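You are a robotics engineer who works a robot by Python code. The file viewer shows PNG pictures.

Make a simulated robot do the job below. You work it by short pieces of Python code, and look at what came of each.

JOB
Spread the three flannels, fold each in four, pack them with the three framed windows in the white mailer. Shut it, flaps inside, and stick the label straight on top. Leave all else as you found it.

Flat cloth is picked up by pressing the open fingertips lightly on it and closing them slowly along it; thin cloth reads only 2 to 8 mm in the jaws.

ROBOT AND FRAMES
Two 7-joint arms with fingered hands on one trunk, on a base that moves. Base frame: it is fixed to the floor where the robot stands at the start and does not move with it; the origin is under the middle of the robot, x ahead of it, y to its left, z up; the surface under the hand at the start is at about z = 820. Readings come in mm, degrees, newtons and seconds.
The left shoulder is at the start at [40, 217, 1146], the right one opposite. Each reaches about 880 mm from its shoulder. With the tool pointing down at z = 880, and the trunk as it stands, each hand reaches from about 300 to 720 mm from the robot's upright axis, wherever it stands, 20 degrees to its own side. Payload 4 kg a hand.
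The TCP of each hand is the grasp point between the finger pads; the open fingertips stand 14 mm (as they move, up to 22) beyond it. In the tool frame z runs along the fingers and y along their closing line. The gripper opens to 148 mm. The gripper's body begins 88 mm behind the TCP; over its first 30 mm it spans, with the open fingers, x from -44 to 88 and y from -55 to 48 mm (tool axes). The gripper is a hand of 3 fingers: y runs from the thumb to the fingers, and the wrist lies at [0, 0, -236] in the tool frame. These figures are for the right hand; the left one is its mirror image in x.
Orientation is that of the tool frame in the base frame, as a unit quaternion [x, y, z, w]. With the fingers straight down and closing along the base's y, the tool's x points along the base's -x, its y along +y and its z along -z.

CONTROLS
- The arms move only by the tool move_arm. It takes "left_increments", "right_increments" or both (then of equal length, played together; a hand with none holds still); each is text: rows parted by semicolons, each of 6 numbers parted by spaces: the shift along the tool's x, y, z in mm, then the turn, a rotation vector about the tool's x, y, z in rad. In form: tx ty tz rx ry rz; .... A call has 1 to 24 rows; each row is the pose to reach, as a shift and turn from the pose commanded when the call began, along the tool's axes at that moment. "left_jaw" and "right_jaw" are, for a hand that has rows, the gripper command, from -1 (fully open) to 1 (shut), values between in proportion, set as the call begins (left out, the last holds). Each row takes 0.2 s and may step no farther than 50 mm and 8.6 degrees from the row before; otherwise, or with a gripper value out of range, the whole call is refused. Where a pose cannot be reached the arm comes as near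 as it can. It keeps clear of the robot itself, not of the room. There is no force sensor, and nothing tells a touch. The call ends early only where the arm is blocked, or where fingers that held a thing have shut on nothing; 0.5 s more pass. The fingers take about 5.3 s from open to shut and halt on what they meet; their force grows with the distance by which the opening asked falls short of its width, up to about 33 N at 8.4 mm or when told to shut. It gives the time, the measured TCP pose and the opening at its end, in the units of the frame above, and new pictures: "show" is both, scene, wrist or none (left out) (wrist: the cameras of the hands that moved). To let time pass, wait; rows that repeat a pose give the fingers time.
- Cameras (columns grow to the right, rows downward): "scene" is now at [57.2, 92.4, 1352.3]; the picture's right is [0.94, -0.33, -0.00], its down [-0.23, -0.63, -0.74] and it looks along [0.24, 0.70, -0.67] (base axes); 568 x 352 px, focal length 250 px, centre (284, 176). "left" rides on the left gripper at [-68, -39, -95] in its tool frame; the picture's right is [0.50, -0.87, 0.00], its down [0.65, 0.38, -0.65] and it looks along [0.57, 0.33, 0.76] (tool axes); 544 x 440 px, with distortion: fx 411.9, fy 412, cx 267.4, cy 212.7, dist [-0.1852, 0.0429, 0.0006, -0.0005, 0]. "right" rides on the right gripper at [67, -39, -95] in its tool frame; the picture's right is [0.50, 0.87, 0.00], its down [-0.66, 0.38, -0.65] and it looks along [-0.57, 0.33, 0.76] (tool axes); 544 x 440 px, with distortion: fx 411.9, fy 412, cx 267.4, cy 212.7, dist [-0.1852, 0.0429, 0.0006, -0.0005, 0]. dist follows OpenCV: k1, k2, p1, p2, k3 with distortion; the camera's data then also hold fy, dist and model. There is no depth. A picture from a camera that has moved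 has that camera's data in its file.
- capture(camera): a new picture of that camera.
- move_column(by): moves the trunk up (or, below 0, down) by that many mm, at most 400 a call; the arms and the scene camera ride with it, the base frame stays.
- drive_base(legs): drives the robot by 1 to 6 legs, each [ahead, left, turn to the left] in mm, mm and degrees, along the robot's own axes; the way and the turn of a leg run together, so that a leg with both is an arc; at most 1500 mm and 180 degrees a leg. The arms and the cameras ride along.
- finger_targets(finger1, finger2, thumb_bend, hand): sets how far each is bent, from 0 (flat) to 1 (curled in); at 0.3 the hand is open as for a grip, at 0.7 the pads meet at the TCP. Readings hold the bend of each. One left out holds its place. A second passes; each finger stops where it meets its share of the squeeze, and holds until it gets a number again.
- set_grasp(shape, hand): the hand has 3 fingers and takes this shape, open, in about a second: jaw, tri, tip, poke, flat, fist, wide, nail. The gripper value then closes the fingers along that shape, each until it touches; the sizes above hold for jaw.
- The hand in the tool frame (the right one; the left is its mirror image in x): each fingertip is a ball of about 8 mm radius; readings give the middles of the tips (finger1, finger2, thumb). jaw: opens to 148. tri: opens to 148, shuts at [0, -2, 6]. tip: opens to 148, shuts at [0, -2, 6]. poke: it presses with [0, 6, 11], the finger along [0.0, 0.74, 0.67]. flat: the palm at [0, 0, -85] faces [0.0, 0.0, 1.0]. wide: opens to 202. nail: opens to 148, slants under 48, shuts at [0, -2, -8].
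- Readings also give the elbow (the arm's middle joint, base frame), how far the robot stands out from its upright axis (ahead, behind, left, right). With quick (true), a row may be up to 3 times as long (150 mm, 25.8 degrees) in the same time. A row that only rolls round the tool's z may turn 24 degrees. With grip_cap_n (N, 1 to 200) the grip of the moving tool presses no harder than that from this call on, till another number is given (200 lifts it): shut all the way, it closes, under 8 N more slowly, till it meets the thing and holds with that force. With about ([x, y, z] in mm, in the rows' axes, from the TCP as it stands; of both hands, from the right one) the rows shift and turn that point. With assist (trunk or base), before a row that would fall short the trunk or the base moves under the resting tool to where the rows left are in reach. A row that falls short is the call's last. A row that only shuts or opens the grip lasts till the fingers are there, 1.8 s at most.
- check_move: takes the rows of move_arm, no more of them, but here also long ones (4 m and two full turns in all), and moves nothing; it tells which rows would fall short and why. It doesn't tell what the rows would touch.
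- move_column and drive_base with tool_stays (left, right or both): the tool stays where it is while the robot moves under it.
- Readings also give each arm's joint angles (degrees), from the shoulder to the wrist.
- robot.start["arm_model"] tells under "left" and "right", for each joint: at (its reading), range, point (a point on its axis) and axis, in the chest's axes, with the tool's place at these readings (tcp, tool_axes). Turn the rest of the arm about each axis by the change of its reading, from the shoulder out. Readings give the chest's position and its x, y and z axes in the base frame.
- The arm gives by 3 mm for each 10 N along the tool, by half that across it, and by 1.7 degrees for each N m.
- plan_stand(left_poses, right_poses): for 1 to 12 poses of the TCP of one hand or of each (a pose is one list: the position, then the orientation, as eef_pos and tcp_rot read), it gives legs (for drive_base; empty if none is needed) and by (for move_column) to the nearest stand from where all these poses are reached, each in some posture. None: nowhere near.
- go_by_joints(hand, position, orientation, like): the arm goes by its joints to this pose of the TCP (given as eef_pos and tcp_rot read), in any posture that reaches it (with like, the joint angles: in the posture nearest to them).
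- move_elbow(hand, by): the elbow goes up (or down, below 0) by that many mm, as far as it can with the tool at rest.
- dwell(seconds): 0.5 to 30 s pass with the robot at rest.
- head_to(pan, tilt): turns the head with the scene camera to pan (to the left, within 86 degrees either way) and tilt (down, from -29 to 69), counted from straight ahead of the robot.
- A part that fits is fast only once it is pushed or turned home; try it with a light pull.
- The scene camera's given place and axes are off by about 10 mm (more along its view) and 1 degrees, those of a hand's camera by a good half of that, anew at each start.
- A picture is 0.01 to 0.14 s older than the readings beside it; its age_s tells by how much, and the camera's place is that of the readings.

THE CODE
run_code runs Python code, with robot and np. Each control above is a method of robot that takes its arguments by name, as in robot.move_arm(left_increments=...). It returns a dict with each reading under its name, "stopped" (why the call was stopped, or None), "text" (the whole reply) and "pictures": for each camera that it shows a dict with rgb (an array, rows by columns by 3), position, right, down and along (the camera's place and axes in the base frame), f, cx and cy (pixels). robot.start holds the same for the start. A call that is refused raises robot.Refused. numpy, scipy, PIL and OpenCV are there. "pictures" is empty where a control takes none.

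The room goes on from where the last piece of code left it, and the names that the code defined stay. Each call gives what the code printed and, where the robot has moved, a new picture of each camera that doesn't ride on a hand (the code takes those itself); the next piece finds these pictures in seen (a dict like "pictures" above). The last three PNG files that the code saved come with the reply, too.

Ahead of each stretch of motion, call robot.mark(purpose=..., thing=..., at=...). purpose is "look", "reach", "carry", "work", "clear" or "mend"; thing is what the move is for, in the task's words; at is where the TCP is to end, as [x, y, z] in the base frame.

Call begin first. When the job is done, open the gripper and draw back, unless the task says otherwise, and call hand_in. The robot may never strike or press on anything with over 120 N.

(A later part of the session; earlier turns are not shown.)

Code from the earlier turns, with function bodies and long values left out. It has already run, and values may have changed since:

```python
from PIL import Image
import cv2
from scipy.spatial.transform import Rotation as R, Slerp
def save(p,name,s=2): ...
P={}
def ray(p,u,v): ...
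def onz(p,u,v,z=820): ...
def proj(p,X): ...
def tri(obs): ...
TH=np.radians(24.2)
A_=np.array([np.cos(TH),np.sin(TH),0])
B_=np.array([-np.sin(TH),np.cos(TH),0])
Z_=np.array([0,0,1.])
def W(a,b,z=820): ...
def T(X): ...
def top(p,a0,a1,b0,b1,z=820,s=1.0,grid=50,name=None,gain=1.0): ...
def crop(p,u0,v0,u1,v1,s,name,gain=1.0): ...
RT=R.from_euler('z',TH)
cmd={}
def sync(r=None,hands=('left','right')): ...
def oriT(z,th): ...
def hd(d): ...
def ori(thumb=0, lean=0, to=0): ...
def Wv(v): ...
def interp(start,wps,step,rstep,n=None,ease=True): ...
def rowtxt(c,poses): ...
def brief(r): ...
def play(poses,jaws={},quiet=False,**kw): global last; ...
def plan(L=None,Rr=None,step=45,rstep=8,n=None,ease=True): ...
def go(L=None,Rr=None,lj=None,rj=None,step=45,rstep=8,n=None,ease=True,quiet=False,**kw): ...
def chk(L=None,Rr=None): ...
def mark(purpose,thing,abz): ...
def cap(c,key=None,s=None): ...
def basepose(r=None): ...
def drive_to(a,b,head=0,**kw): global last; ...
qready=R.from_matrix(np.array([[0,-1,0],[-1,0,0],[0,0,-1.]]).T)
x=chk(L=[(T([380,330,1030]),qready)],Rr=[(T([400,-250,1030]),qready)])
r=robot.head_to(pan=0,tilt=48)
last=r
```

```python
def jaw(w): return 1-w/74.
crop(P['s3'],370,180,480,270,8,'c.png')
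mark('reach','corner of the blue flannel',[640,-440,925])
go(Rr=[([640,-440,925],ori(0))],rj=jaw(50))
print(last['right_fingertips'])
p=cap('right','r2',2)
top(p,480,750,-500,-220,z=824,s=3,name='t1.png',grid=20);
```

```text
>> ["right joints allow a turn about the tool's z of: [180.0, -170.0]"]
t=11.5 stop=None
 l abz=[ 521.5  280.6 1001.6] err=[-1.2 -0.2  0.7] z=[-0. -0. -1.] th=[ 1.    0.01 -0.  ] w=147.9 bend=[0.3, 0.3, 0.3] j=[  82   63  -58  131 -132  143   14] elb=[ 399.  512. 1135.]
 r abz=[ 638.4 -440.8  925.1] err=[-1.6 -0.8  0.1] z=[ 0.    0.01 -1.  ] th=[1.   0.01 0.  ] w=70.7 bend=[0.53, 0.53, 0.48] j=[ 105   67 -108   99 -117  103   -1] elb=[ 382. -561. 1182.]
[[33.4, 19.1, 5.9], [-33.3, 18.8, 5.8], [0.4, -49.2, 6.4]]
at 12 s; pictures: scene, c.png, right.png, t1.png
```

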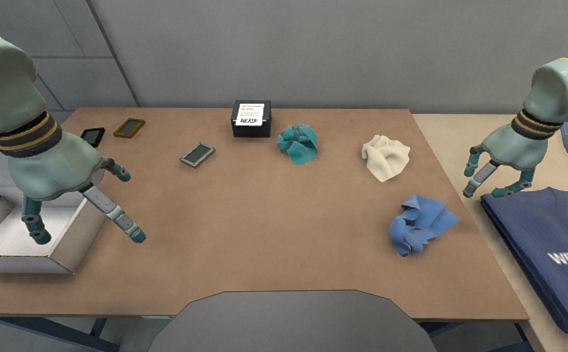

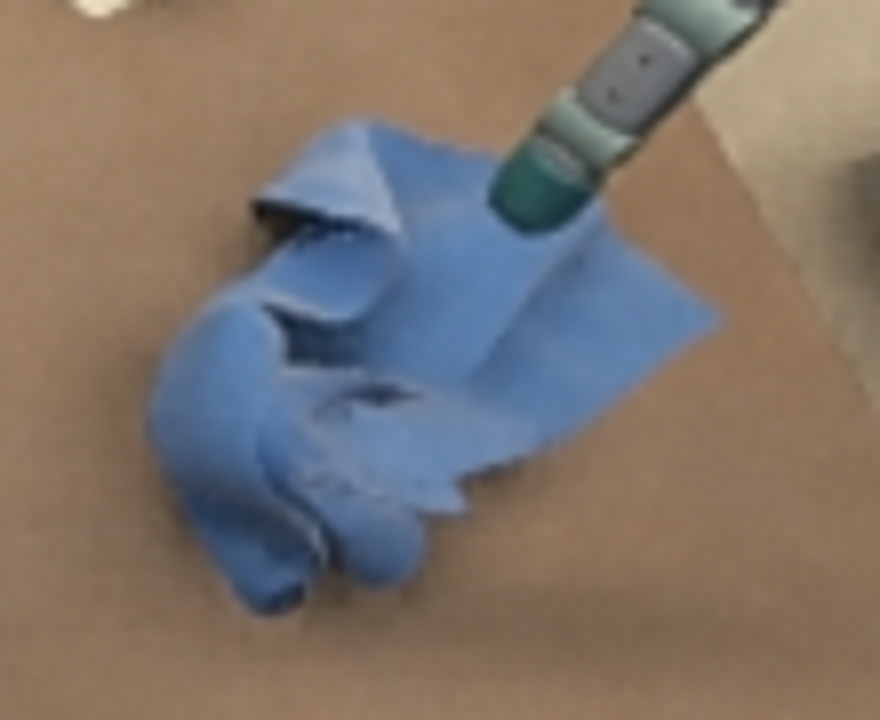

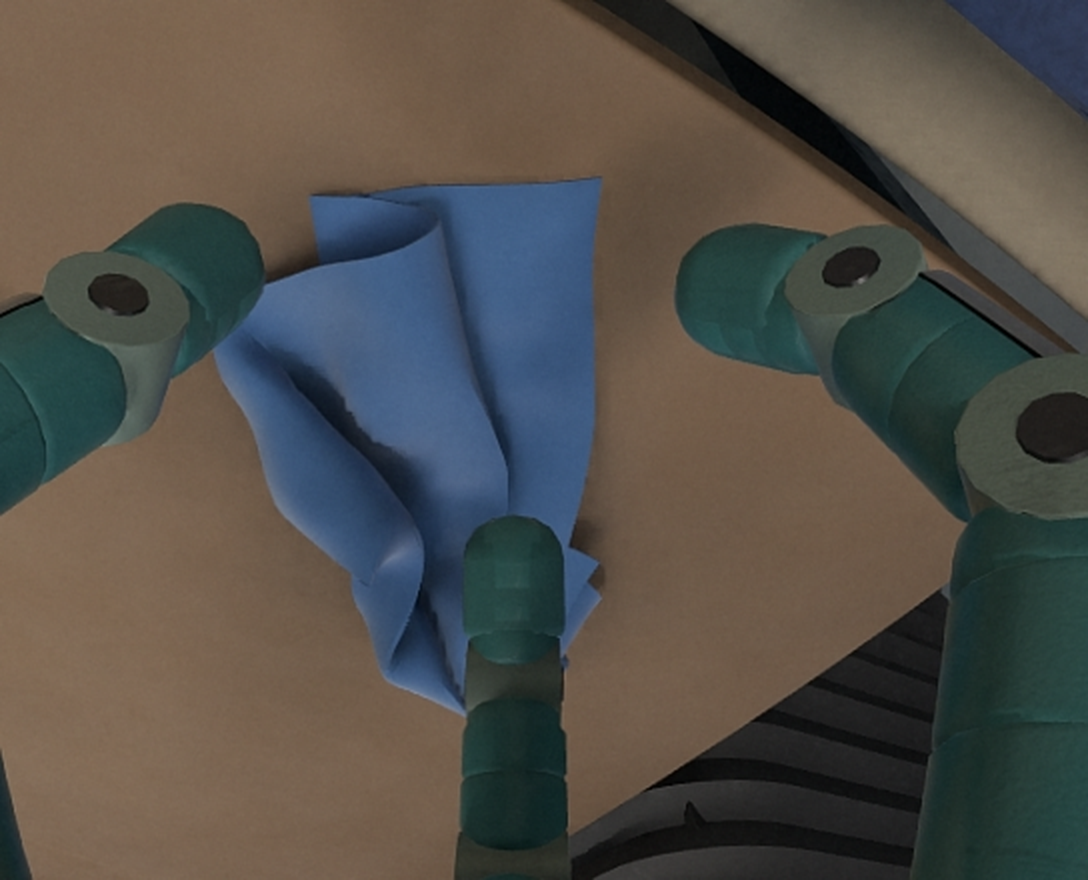

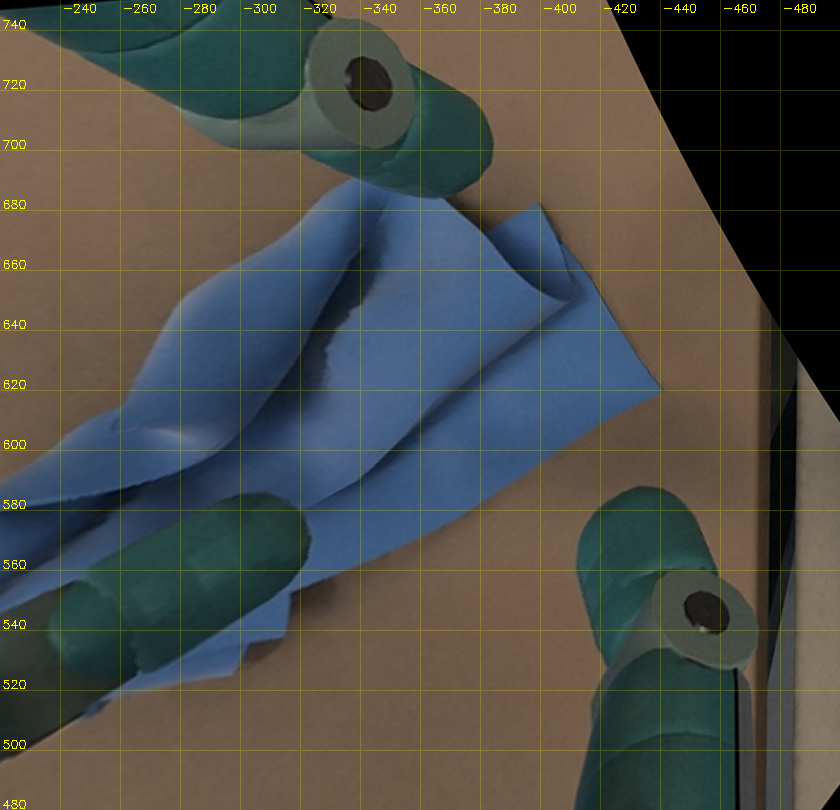

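```python
def pose(h,r=None):
    r=r or last; return np.array(r[h+'_eef_pos']),R.from_quat(r[h+'_tcp_rot'])
def tips(h,r=None):
    r=r or last; p,q=pose(h,r); return p+q.apply(np.array(r[h+'_fingertips']))
last=robot.capture(camera='right') if 'right_eef_pos' in robot.capture(camera='right') else last
print(last['text'])
p=last['pictures']['right'] if last['pictures'] else P['r2']
X,e=tri([(P['r2'],301.5,88.5),(P['s3'],370+725/8-.5,180+318/8-.5)]);print(T(X),e)
im=cv2.resize(p['rgb'],None,fx=2,fy=2,interpolation=cv2.INTER_CUBIC)
for t in tips('right'):
    u,v=proj(p,t); d=(t-p['position'])@p['along']; cv2.circle(im,(int(u*2+.5),int(v*2+.5)),int(8*411.9/d*2),(255,0,0),1)
Image.fromarray(im).save('c.png')
s=cap('scene','s4'); im=cv2.resize(s['rgb'],None,fx=3,fy=3,interpolation=cv2.INTER_CUBIC)
for h in ('left','right'):
  for t in tips(h):
    u,v=proj(s,t); d=(t-s['position'])@s['along']; cv2.circle(im,(int(u*3+1),int(v*3+1)),int(8*250/d*3),(255,0,0),1)
Image.fromarray(im).save('c2.png')
```

```text
time: 11.5
left_eef_pos: [360.7, 469.7, 1001.6]
left_tcp_rot: [0.841, -0.541, 0.001, 0.001]
left_gripper_width: 147.9
left_shape: jaw
left_bend: [0.3, 0.3, 0.3]
left_fingertips: [[-70.5, 41.2, 6.0], [71.6, 41.2, 5.9], [-0.5, -82.3, 5.8]]
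left_joint angles: [81.9, 63.2, -58.5, 131.4, -132.4, 142.9, 13.6]
left_elbow: [154.0, 631.0, 1135.0]
right_eef_pos: [763.0, -140.4, 925.1]
right_tcp_rot: [0.841, -0.541, -0.002, -0.002]
right_gripper_width: 70.7
right_shape: jaw
right_bend: [0.53, 0.53, 0.48]
right_fingertips: [[33.4, 19.1, 5.9], [-33.3, 18.8, 5.8], [0.4, -49.2, 6.4]]
right_joint angles: [105.4, 67.0, -107.7, 99.3, -116.7, 102.7, -0.9]
right_elbow: [578.0, -355.0, 1182.0]
right joints allow a turn about the tool's z of: [180.0, -170.0]
trunk travel left (down, up): [-317.0, 189.0]
robot x, y, heading: [170.4, 55.9, 24.4]
stands out: [540.0, 280.0, 600.0, 610.0]
chest position: [170.5, 54.6, 1145.2]
chest axes: [[0.9104, 0.4136, -0.0036], [-0.4136, 0.9105, 0.0003], [0.0034, 0.0012, 1.0]]
head pan, tilt: [0.0, 48.0]
[ 616.89039978 -442.20392115  822.506501  ] [array([ 4.3, -0.5]), array([-0.9, -0.6])]
at 12 s; pictures: c.png, c2.png
```

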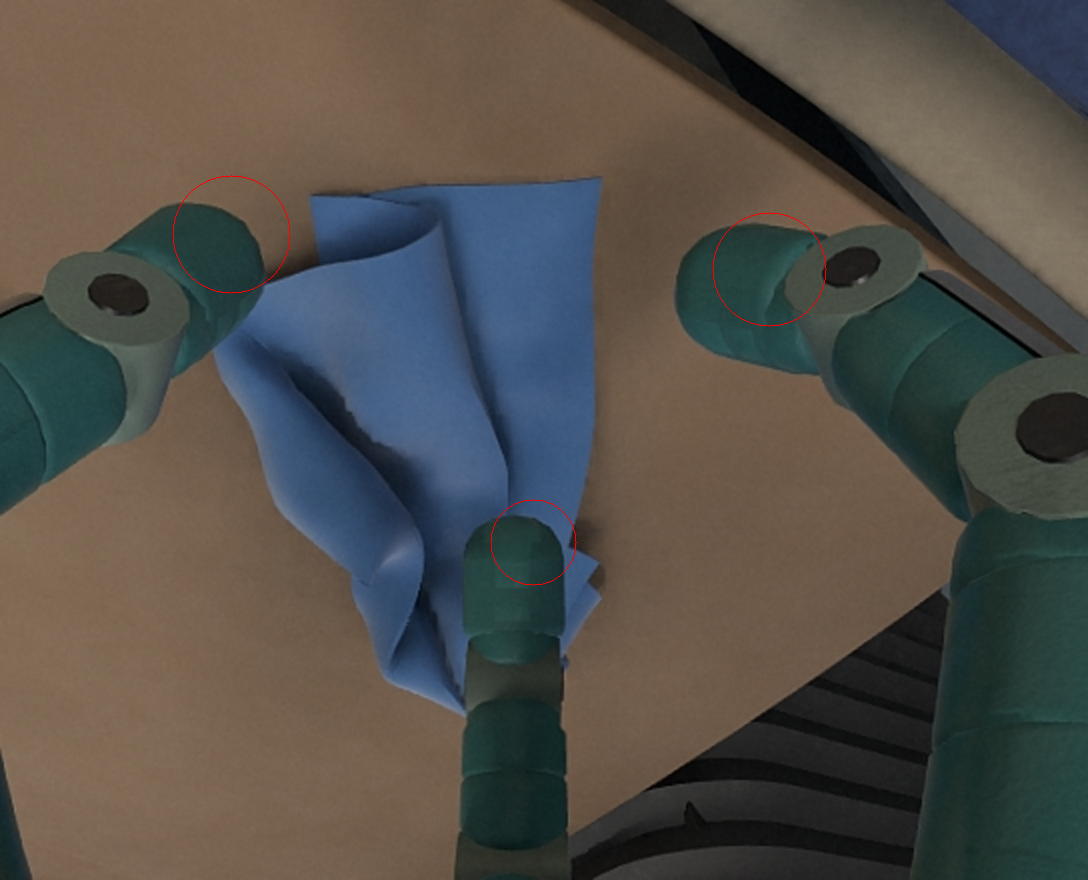

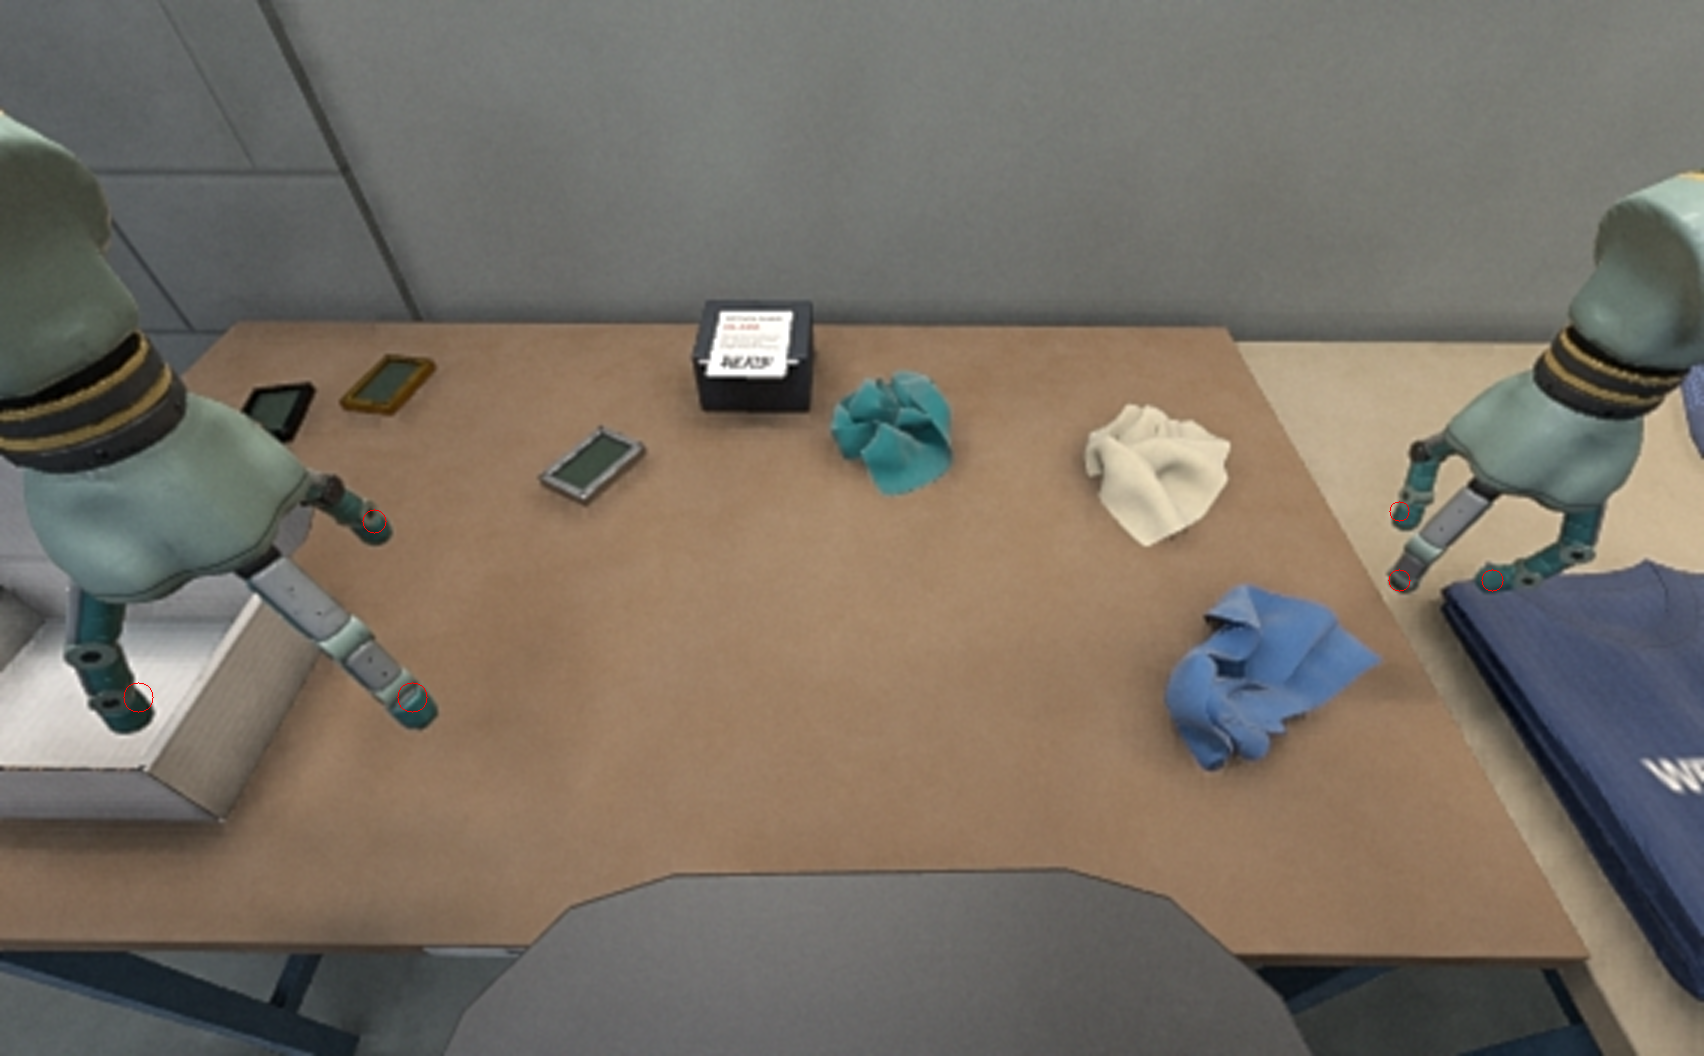

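```python
cn=np.array([620,-441,0.]); e1=hd(31); e2=hd(118)
g=cn+15*e1+22*e2; print(g)
mark('reach','corner of the blue flannel',[g[0],g[1],836])
go(Rr=[([g[0],g[1],865],ori(118))],rj=jaw(34))
print(last['right_fingertips'])
p=cap('right','r3',2); TP={'r3':tips('right')}
top(p,480,750,-500,-220,z=822,s=3,name='t1.png',grid=20);
```

```text
[ 622.52913513 -413.84958183    0.        ]
  >> ["right joints allow a turn about the tool's z of: [290.0, -70.0]"]
t=15.6 stop=None
 l abz=[ 521.7  280.5 1001.5] err=[-1.  -0.3  0.6] z=[-0. -0. -1.] th=[ 1.    0.01 -0.  ] w=147.9 bend=[0.3, 0.3, 0.3] j=[  82   63  -58  131 -132  143   14] elb=[ 400.  512. 1135.]
 r abz=[ 621.6 -414.   865.4] err=[-0.9 -0.1  0.4] z=[ 0.01  0.   -1.  ] th=[-0.47  0.88 -0.  ] w=33.3 bend=[0.61, 0.61, 0.61] j=[ 105   66 -118  106 -114   88 -105] elb=[ 388. -557. 1178.]
[[22.4, 11.5, 6.3], [-21.9, 12.2, 6.4], [0.1, -25.1, 6.0]]
at 16 s; pictures: scene, right.png, t1.png
```

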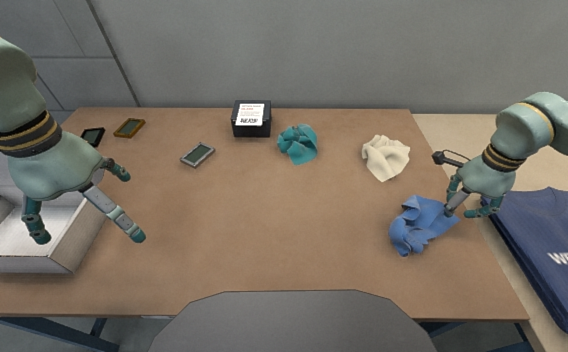

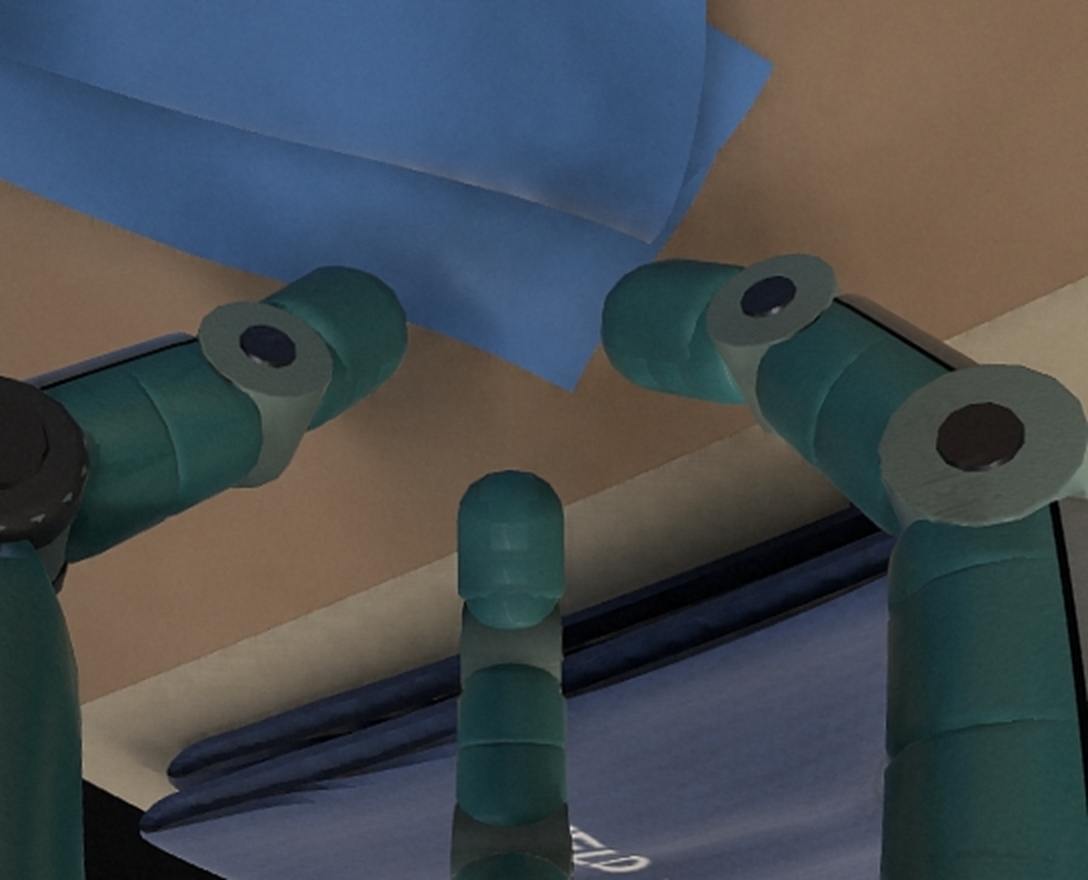

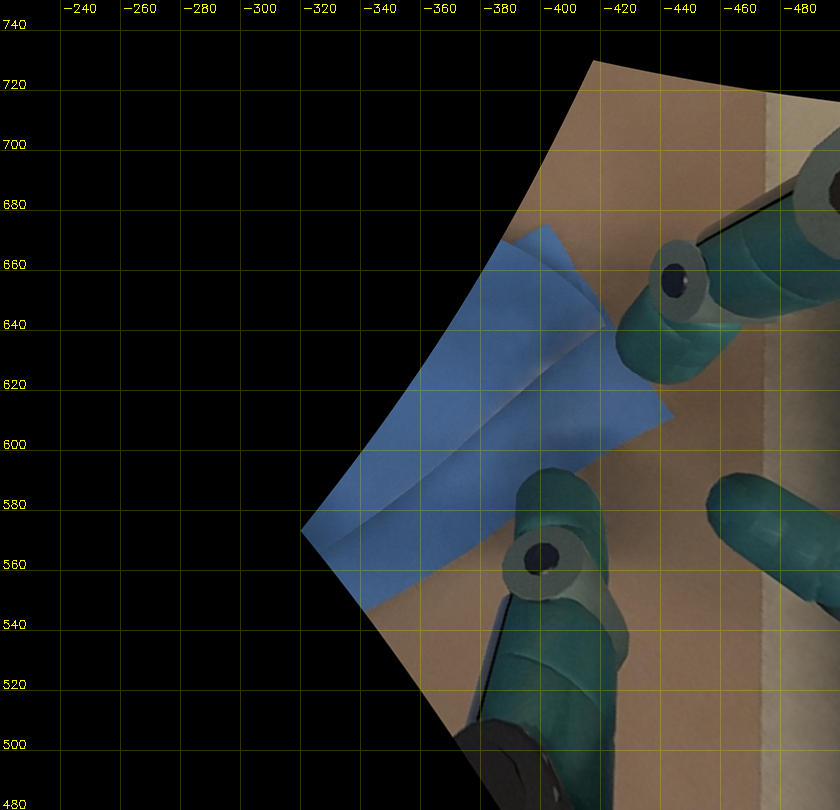

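```python
from scipy.optimize import least_squares
CAL={'left':np.zeros(6),'right':np.zeros(6),'scene':np.zeros(6)}
def corr(p,c):
    p=p.get('raw',p); M=np.stack([p['right'],p['down'],p['along']],1)
    U,_,Vt=np.linalg.svd(M);M=U@Vt
    q=dict(p); q['raw']=p; q['position']=p['position']+M@c[:3]; M2=M@R.from_rotvec(np.radians(c[3:])).as_matrix()
    q['right'],q['down'],q['along']=M2.T; return q
def camof(k): return {'l':'left','r':'right','s':'scene'}[k[0]]
def h2(u,v,s=2): return ((u+.5)/s-.5,(v+.5)/s-.5)
FE={'c':[('r2',*h2(602,177)),('r3',*h2(572,392)),('s3',370+725/8-.5,180+318/8-.5)],
    'K':[('r2',*h2(311,195)),('r3',*h2(772,65))],
    'A':[('r1',*h2(609,241)),('r2',*h2(599,566))],
    'D':[('r1',*h2(375,360)),('r2',*h2(390,680))],
    'E':[('r1',*h2(360,210)),('r2',*h2(373,583))]}
t3=TP['r3']
p2,q2=np.array([763.0,-140.4,925.1]),R.from_quat([0.841,-0.541,-0.002,-0.002]); t2=p2+q2.apply([[33.4,19.1,5.9],[-33.3,18.8,5.8],[0.4,-49.2,6.4]])
KN=[('r3',t3[2],*h2(345,327),3),('r3',t3[0],*h2(662,322),3),('r3',t3[1],*h2(511,524),3),
    ('r2',t2[2],*h2(201,264),3),('r2',t2[0],*h2(738,287),3),('r2',t2[1],*h2(513,566),3)]
ZK={}
def calib(show=True):
    names=list(FE); X0=[tri([(P[k],u,v) for k,u,v in FE[n]])[0] for n in names]
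    def res(x):
        c={'left':x[:6],'right':x[6:12],'scene':x[12:18]}; Q={}
        def g(k):
            if k not in Q: Q[k]=corr(P[k],c[camof(k)])
            return Q[k]
        o=[x[:3]/3.5,x[3:6]/.4,x[6:9]/3.5,x[9:12]/.4,x[12:15]/6,x[15:18]/.7]
        for i,n in enumerate(names):
            X=x[18+3*i:21+3*i]
            for k,u,v in FE[n]: o.append((proj(g(k),X)-[u,v])/(0.6 if k[0]=='s' else 1.3))
            if n in ZK: o.append([(X[2]-ZK[n])/0.7])
        for k,X,u,v,sg in KN: o.append((proj(g(k),X)-[u,v])/sg)
        return np.concatenate(o)
    s=least_squares(res,np.concatenate([np.zeros(18)]+X0),loss='soft_l1',f_scale=2)
    for i,h in enumerate(['left','right','scene']): CAL[h]=s.x[6*i:6*i+6]
    for k in P: P[k]=corr(P[k],CAL[camof(k)])
    print({h:c.round(2) for h,c in CAL.items()},'rms',np.sqrt(np.mean(s.fun**2)))
    if show:
        for i,n in enumerate(names):
            X=s.x[18+3*i:21+3*i]; print(n,T(X).round(1),[list((proj(P[k],X)-[u,v]).round(1)) for k,u,v in FE[n]])
        print([list((proj(P[k],X)-[u,v]).round(1)) for k,X,u,v,sg in KN])
calib()
def cap(c,key=None,s=None):
    p=corr(robot.capture(camera=c)['pictures'][c],CAL[c])
    if key: P[key]=p
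    if s: save(p,c+'.png',s)
    return p
```

```text
{'left': array([0., 0., 0., 0., 0., 0.]), 'right': array([ 4.69, -3.13,  2.31,  0.09, -0.27,  0.85]), 'scene': array([-0.14,  0.16,  0.07, -0.02, -0.03,  0.02])} rms 0.7520479883867728
c [ 615.9 -444.5  820.4] [[np.float64(0.1), np.float64(0.1)], [np.float64(0.1), np.float64(-0.1)], [np.float64(-0.0), np.float64(0.0)]]
K [ 679.6 -403.8  819.9] [[np.float64(-0.7), np.float64(-0.2)], [np.float64(-0.4), np.float64(0.2)]]
A [ 547.7 -333.1  838.2] [[np.float64(-0.1), np.float64(-0.0)], [np.float64(0.1), np.float64(0.0)]]
D [ 597.9 -276.1  867.5] [[np.float64(1.5), np.float64(-0.0)], [np.float64(-1.8), np.float64(0.1)]]
E [ 621.2 -319.6  864.8] [[np.float64(1.5), np.float64(-0.0)], [np.float64(-1.6), np.float64(0.0)]]
[[np.float64(7.0), np.float64(4.9)], [np.float64(-1.9), np.float64(1.5)], [np.float64(2.1), np.float64(-5.1)], [np.float64(-3.4), np.float64(-1.5)], [np.float64(2.6), np.float64(-0.4)], [np.float64(0.1), np.float64(-1.6)]]
at 16 s; pictures: none, as the robot has not moved
```

```python
np.set_printoptions(legacy='1.25',suppress=True)
cn=np.array([616,-444.5,0.]); g=cn+14*e1+23*e2+[0.9,0,0]
go(Rr=[([g[0],g[1],845],None,20),([g[0],g[1],833],None,6)])
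print(last['right_fingertips'], [T(t).round(1) for t in tips('right')])
p=cap('right','r4',2)
```

```text
>> ["right joints allow a turn about the tool's z of: [280.0, -70.0]"]
t=16.8 stop=None
 l abz=[ 521.4  280.7 1001.6] err=[-1.3 -0.1  0.7] z=[-0. -0. -1.] th=[ 1.    0.01 -0.  ] w=147.9 bend=[0.3, 0.3, 0.3] j=[  82   63  -58  131 -132  143   14] elb=[ 400.  512. 1135.]
 r abz=[ 617.3 -417.2  835.2] err=[-0.8 -0.2  2.2] z=[ 0.01  0.   -1.  ] th=[-0.47  0.88 -0.  ] w=33.3 bend=[0.61, 0.61, 0.61] j=[ 101   66 -118  106 -115   84 -103] elb=[ 388. -558. 1164.]
[[22.4, 11.5, 6.3], [-21.9, 12.2, 6.4], [0.1, -25.1, 6.0]] [array([ 642.5, -416.9,  829.1]), array([ 603.7, -438.2,  828.7]), array([ 605.7, -395. ,  829.1])]
at 17 s; pictures: scene, right.png
```

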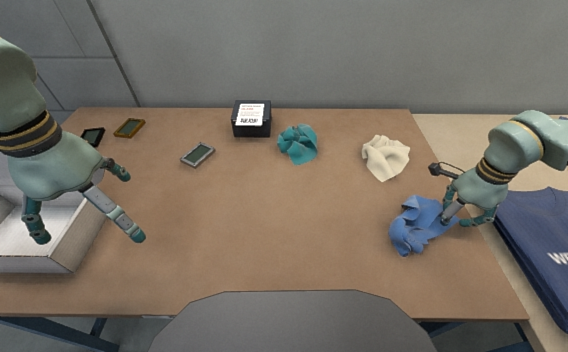

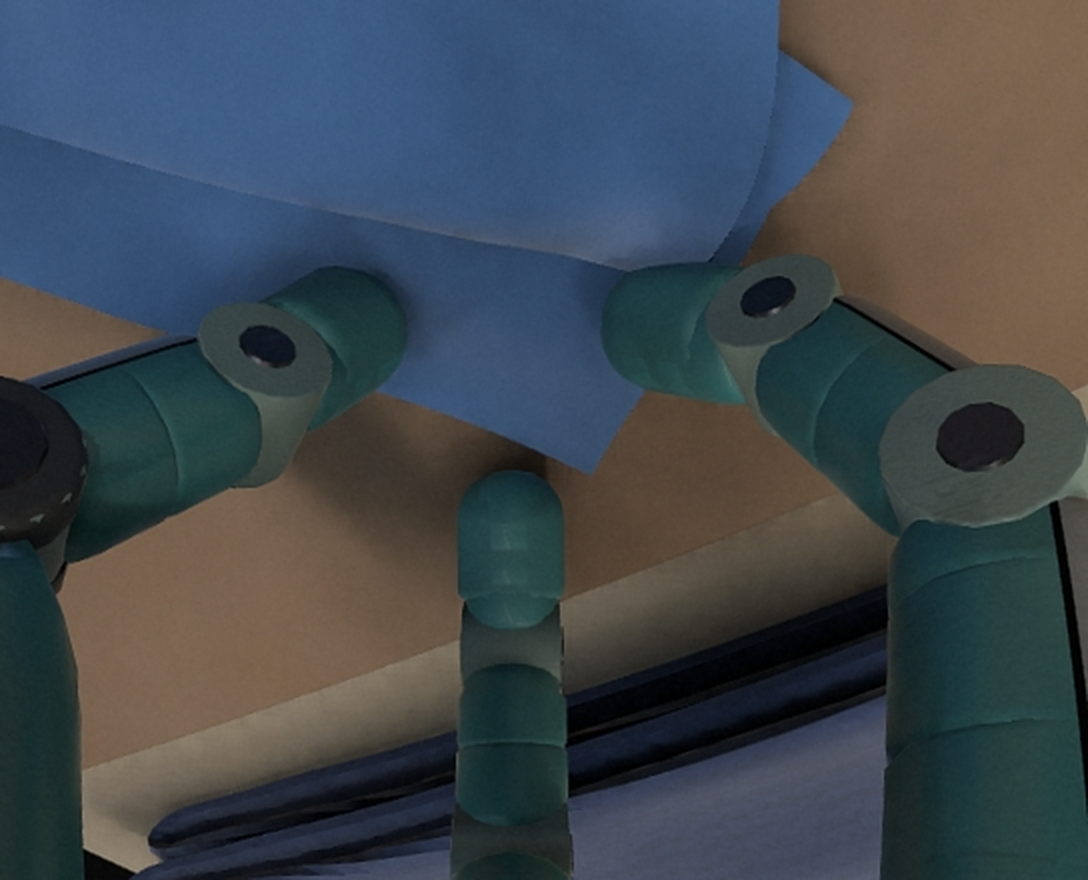

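```python
def hold(n=1,**j):
    hs=[{'lj':'left','rj':'right'}[k] for k in j if k in('lj','rj')]
    kw={k:v for k,v in j.items() if k not in('lj','rj')}
    return play({h:[cmd[h]]*n for h in hs},{'left':j.get('lj'),'right':j.get('rj')},**kw)
mark('work','pinch the corner of the blue flannel',[g[0],g[1],835])
hold(1,rj=1)
print(last['right_fingertips'], [T(t).round(1) for t in tips('right')])
p=cap('right','r5',2)
```

```text
>> ["right joints allow a turn about the tool's z of: [280.0, -70.0]"]
t=19.2 stop=None
 l abz=[ 521.6  280.5 1001.6] err=[-1.1 -0.3  0.7] z=[-0. -0. -1.] th=[ 1.    0.01 -0.  ] w=147.9 bend=[0.3, 0.3, 0.3] j=[  82   63  -58  131 -132  143   14] elb=[ 400.  512. 1135.]
 r abz=[ 617.2 -417.3  833.4] err=[-0.9 -0.3  0.4] z=[ 0.  0. -1.] th=[-0.47  0.88  0.  ] w=13.8 bend=[0.69, 0.74, 0.65] j=[ 101   66 -118  105 -115   83 -103] elb=[ 390. -558. 1164.]
[[11.9, 4.5, 3.6], [-0.1, -2.6, 2.8], [-0.6, -12.2, 1.6]] [array([ 629.8, -415.6,  829.9]), array([ 615.9, -415. ,  830.6]), array([ 610.9, -406.8,  831.8])]
at 19 s; pictures: scene, right.png
```

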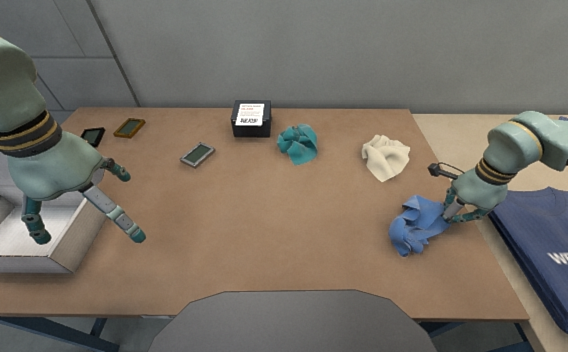

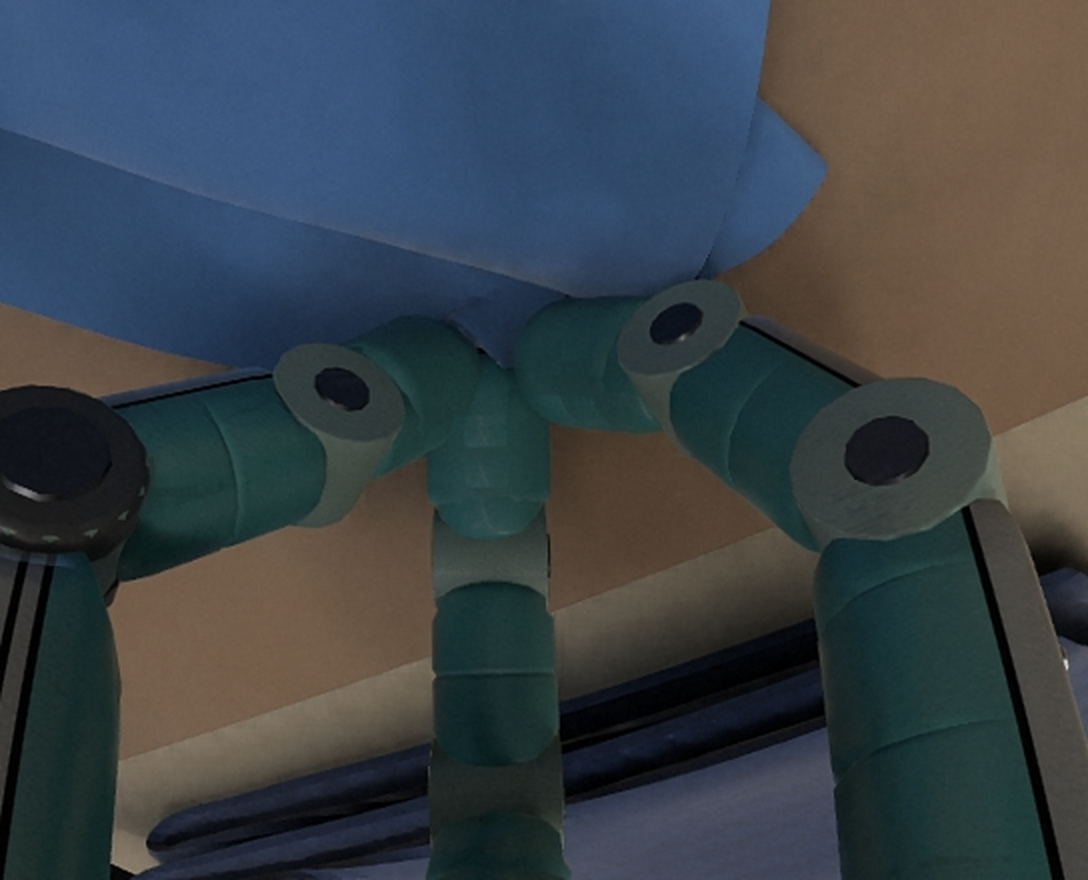

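```python
mark('carry','blue flannel by its corner',[610,-390,920])
go(Rr=[([g[0],g[1],850],None,10),([610,-390,920],None,30)])
print(last['right_fingertips'])
p=cap('right','r6',2)
```

```text
>> ["right joints allow a turn about the tool's z of: [310.0, -70.0]"]
t=21.0 stop=None
 l abz=[ 521.7  280.5 1001.5] err=[-1.  -0.3  0.6] z=[-0. -0. -1.] th=[ 1.    0.01 -0.  ] w=147.9 bend=[0.3, 0.3, 0.3] j=[  82   63  -58  131 -132  143   14] elb=[ 399.  512. 1135.]
 r abz=[ 608.3 -390.7  920.5] err=[-1.7 -0.7  0.5] z=[ 0.  0. -1.] th=[-0.47  0.88  0.  ] w=9.9 bend=[0.66, 0.72, 0.66] j=[ 113   66 -118  111 -113   96 -104] elb=[ 383. -557. 1203.]
[[13.4, 8.3, 6.0], [-1.3, 1.2, 5.6], [0.2, -14.7, 6.2]]
at 21 s; pictures: scene, right.png
```

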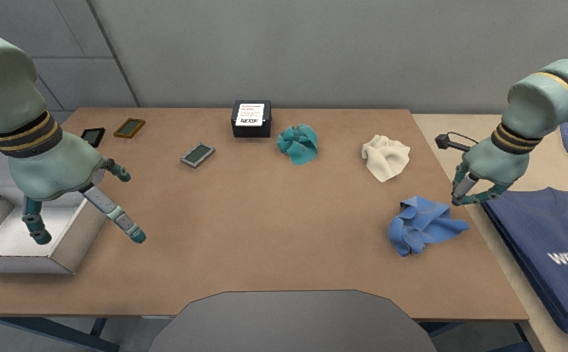

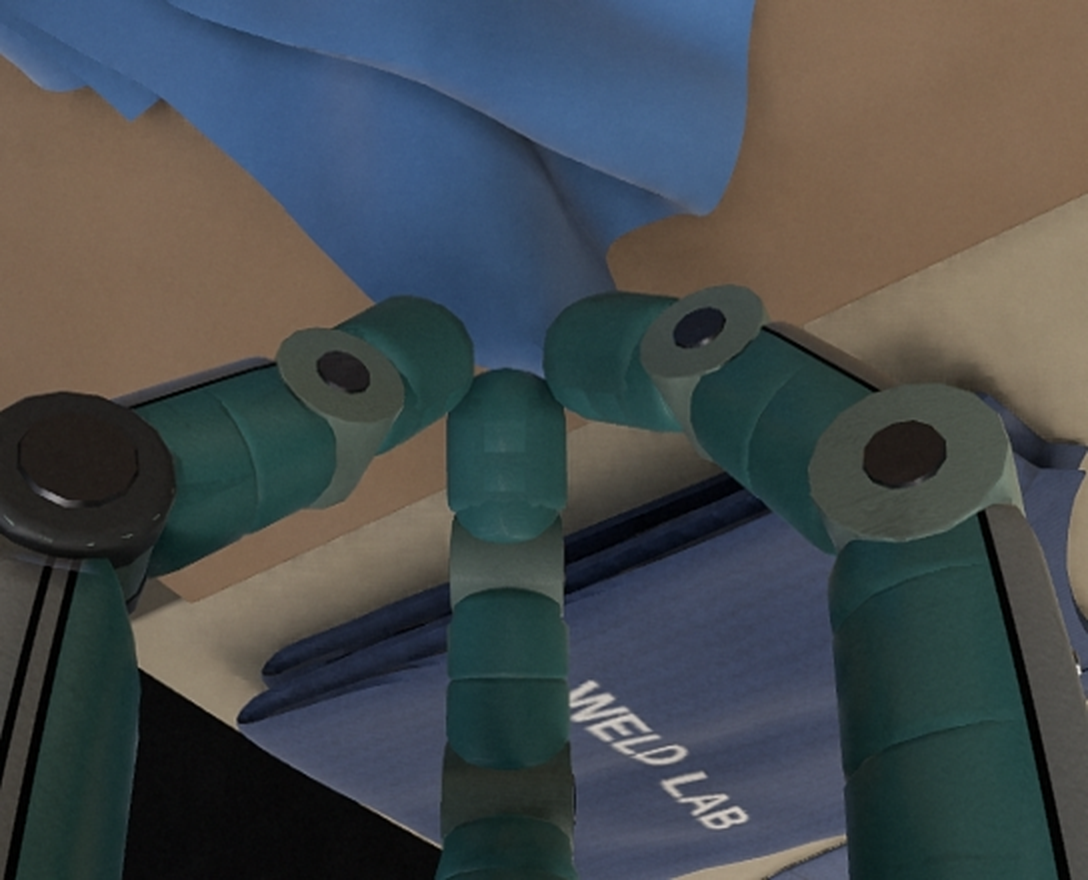

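```python
mark('mend','corner of the blue flannel',[610,-410,890])
go(Rr=[([610,-410,890],ori(100))],rj=jaw(56),n=8)
print(last['right_fingertips'])
p=cap('right','r7',2)
top(p,480,750,-500,-220,z=822,s=3,name='t1.png',grid=20)
s=cap('scene','s5');top(s,480,750,-500,-220,z=822,s=3,name='t2.png',grid=20);
```

```text
>> ["right joints allow a turn about the tool's z of: [270.0, -90.0]"]
t=23.4 stop=None
 l abz=[ 521.8  280.6 1001.5] err=[-1.  -0.2  0.6] z=[-0. -0. -1.] th=[ 1.    0.01 -0.  ] w=147.9 bend=[0.3, 0.3, 0.3] j=[  82   63  -58  131 -132  143   14] elb=[ 399.  512. 1135.]
 r abz=[ 609.3 -410.6  890.5] err=[-0.7 -0.6  0.5] z=[ 0.  0. -1.] th=[-0.17  0.98  0.  ] w=54.3 bend=[0.55, 0.55, 0.55] j=[ 108   68 -117  109 -115   93  -88] elb=[ 376. -563. 1185.]
[[31.5, 18.2, 6.5], [-30.3, 17.2, 5.7], [-0.5, -36.8, 6.1]]
at 23 s; pictures: scene, right.png, t1.png, t2.png
```

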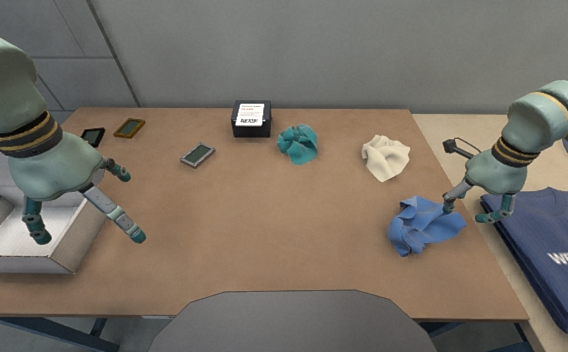

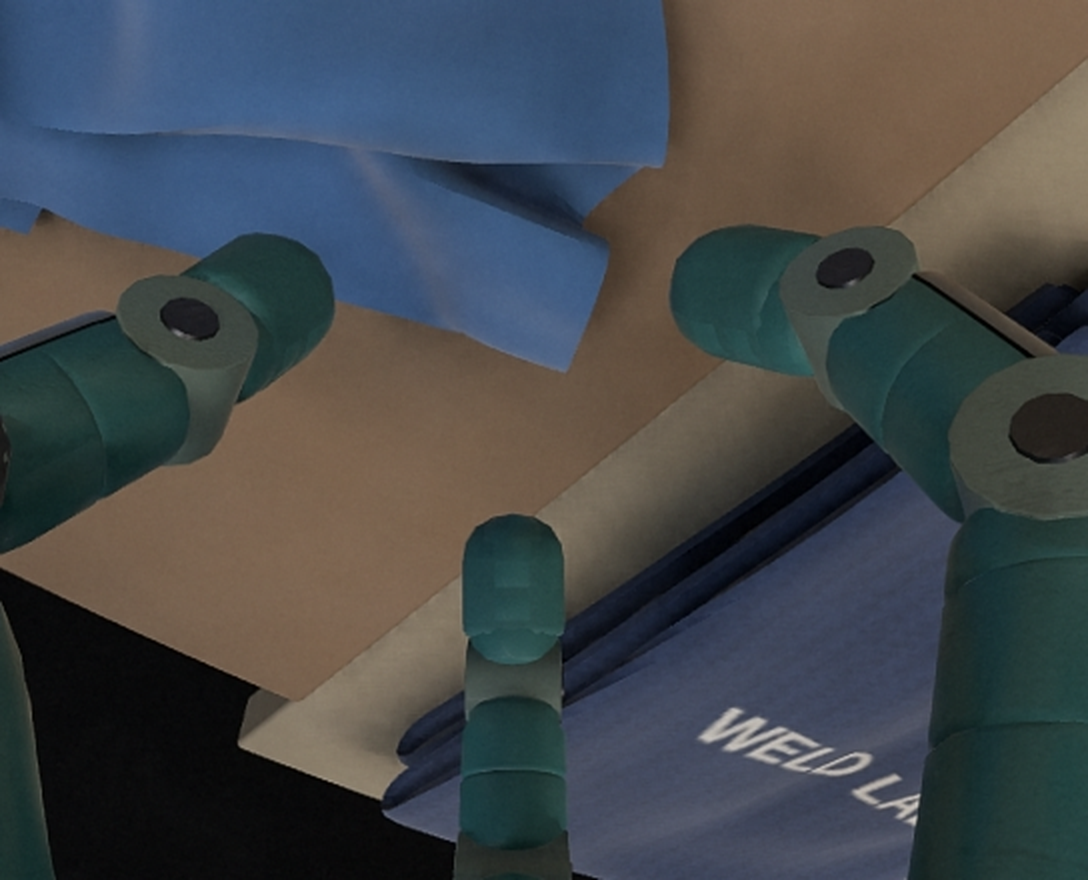

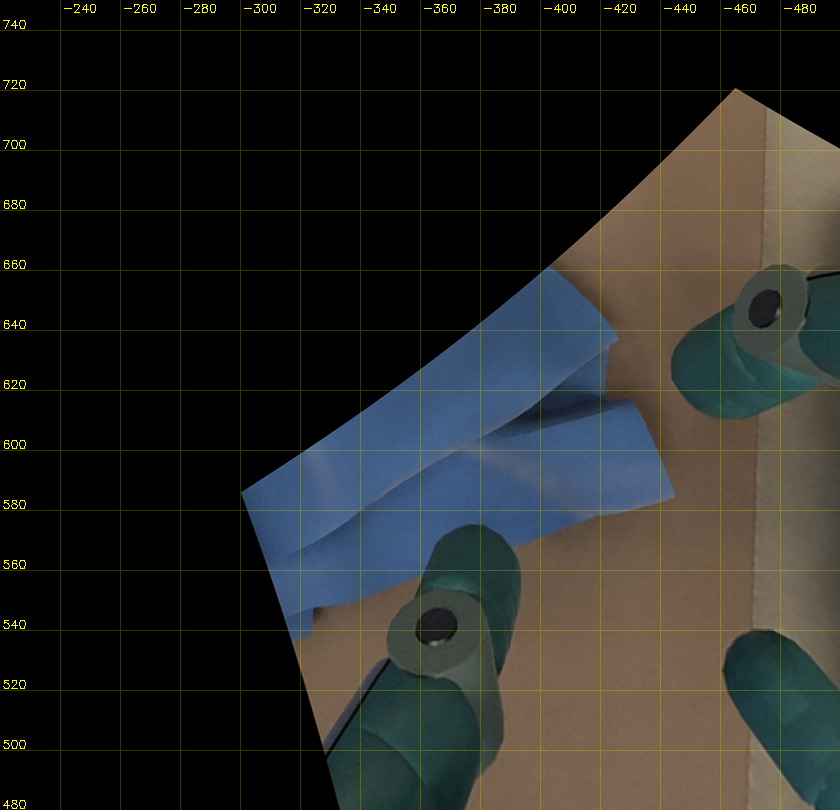

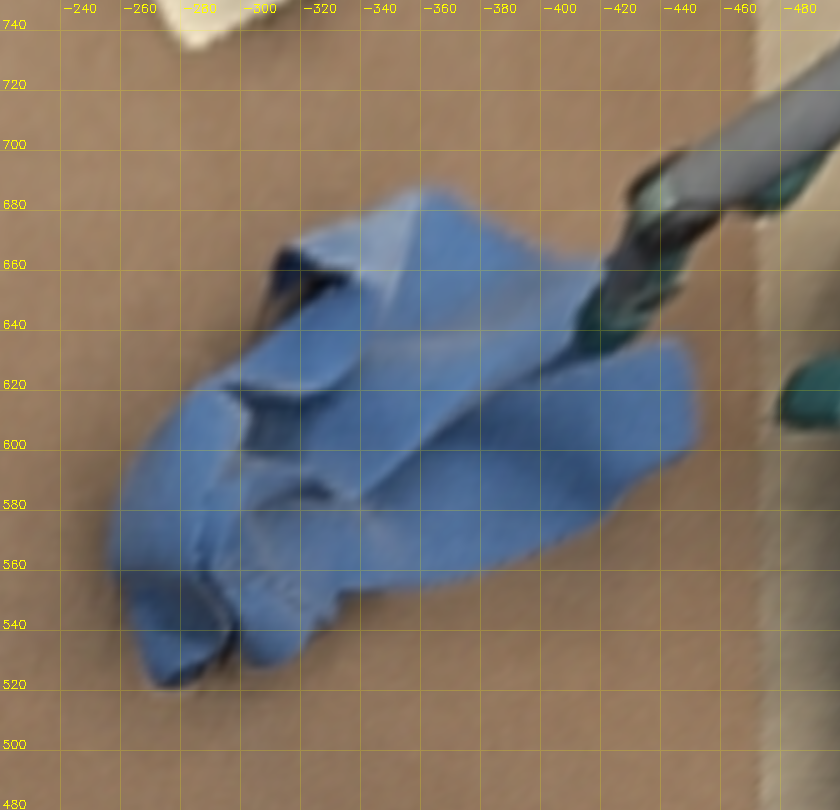

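```python
def ft(p,a,b,z=822): u,v=proj(p,W(a,b,z)); return (p,u,v)
def tr(*obs):
    X,e=tri(obs); print(T(X).round(1),[list(x) for x in e]); return T(X)
tr((P['r7'],*h2(567,372)),ft(P['s5'],600,-452))
tr((P['r7'],*h2(609,243)),ft(P['s5'],637,-447))
tr((P['r7'],*h2(609,243)),(P['r6'],*h2(609,250)))
tr((P['r7'],*h2(664,166)),(P['r6'],*h2(707,215)))
tr((P['r7'],*h2(586,218)),(P['r6'],*h2(655,222)))
crop(P['s5'],380,180,490,270,9,'c.png');
```

```text
[ 591.8 -439.4  835.6] [[1.2, 2.1], [-0.6, 0.0]]
[ 622.7 -424.7  843.5] [[4.4, 9.4], [-2.0, -0.0]]
[ 607.7 -441.1  791.1] [[-0.7, -2.9], [-0.1, 2.5]]
[ 642.1 -418.7  840.6] [[-0.1, -1.1], [-0.2, 0.8]]
[ 632.4 -406.4  858.8] [[-1.6, -6.6], [-0.3, 5.3]]
at 23 s; pictures: c.png
```

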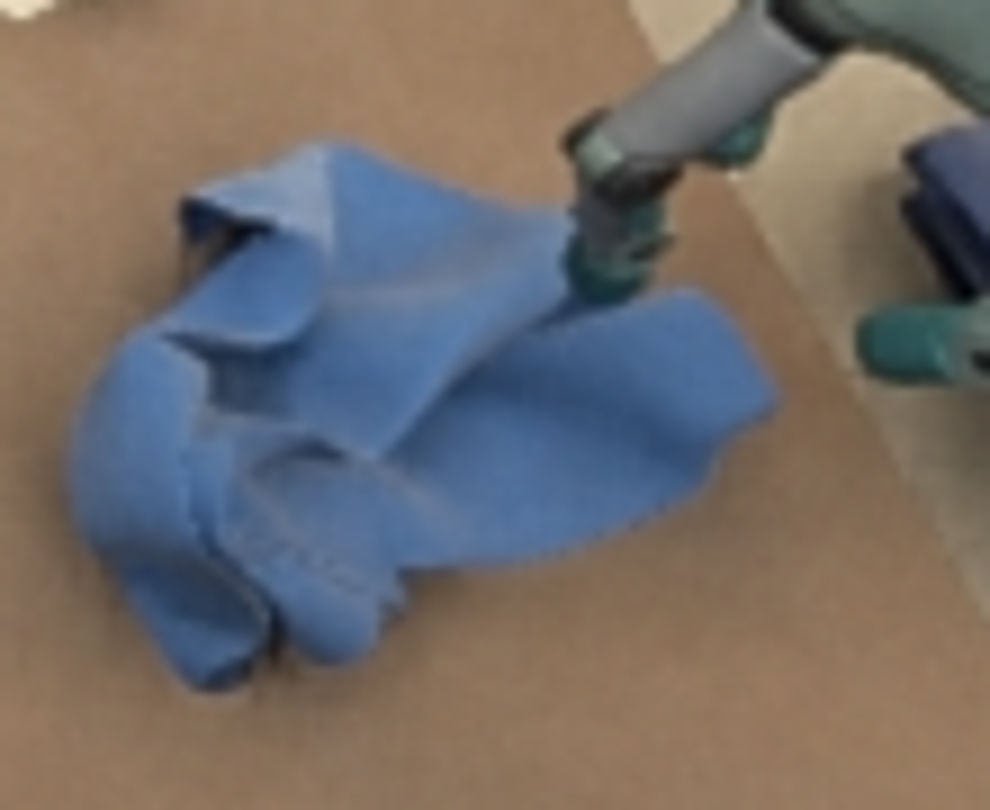

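```python
mark('mend','corner of the blue flannel',[603,-411,835])
go(Rr=[([603.5,-414,862],ori(108),12),([603.5,-412,845],None,10),([603.5,-411,834],None,6)],rj=jaw(40))
print(last['right_fingertips'], [T(t).round(1) for t in tips('right')])
p=cap('right','r8'); save(p,'c.png',1.5)
def fing(h,**k):
    global last
    last=robot.finger_targets(hand=h,**k); brief(last); print(last[h+'_fingertips'])
```

```text
>> ["right joints allow a turn about the tool's z of: [270.0, -80.0]"]
t=25.2 stop=None
 l abz=[ 521.5  280.7 1001.5] err=[-1.2 -0.1  0.6] z=[-0. -0. -1.] th=[ 1.    0.01 -0.  ] w=147.9 bend=[0.3, 0.3, 0.3] j=[  82   63  -58  131 -132  143   14] elb=[ 399.  512. 1136.]
 r abz=[ 602.5 -411.6  835.2] err=[-1.  -0.6  1.2] z=[ 0.  0. -1.] th=[-0.31  0.95  0.  ] w=39.8 bend=[0.6, 0.59, 0.59] j=[ 101   67 -118  109 -116   84  -91] elb=[ 381. -563. 1163.]
[[23.3, 12.7, 5.7], [-24.2, 12.1, 5.9], [0.6, -28.3, 6.0]] [array([ 628.6, -416.4,  829.5]), array([ 583.3, -430.5,  829.2]), array([ 594.4, -384.4,  829.3])]
at 25 s; pictures: scene, c.png
```

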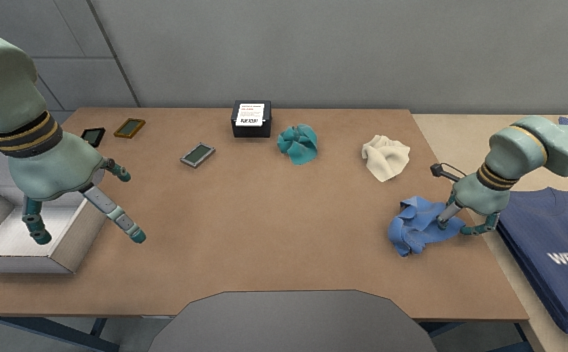

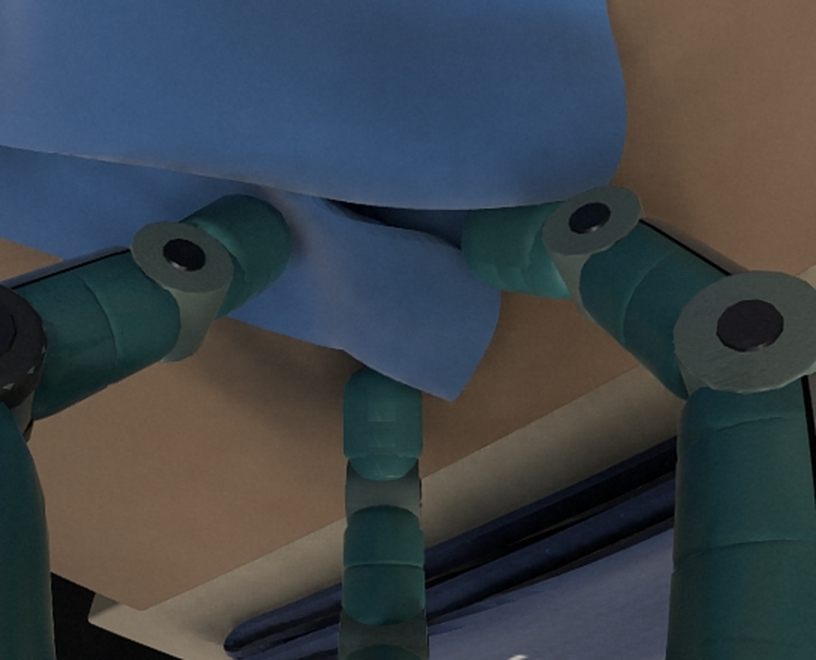

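```python
fing('right',finger1=0.8,finger2=0.8)
p=cap('right','r9'); save(p,'c.png',1.5)
```

```text
t=26.1 stop=None
 l abz=[ 521.7  280.6 1001.5] err=[-1.1 -0.2  0.6] z=[-0. -0. -1.] th=[ 1.    0.01 -0.  ] w=147.9 bend=[0.3, 0.3, 0.3] j=[  82   63  -58  131 -132  143   14] elb=[ 399.  512. 1135.]
 r abz=[ 602.3 -411.7  834.7] err=[-1.2 -0.7  0.7] z=[-0.  0. -1.] th=[-0.31  0.95  0.  ] w=14.3 bend=[0.74, 0.71, 0.59] j=[ 101   67 -118  109 -116   84  -91] elb=[ 381. -563. 1163.]
[[5.4, 0.7, -0.6], [-9.5, 1.6, 0.3], [0.6, -28.3, 6.0]]
at 26 s; pictures: scene, c.png
```

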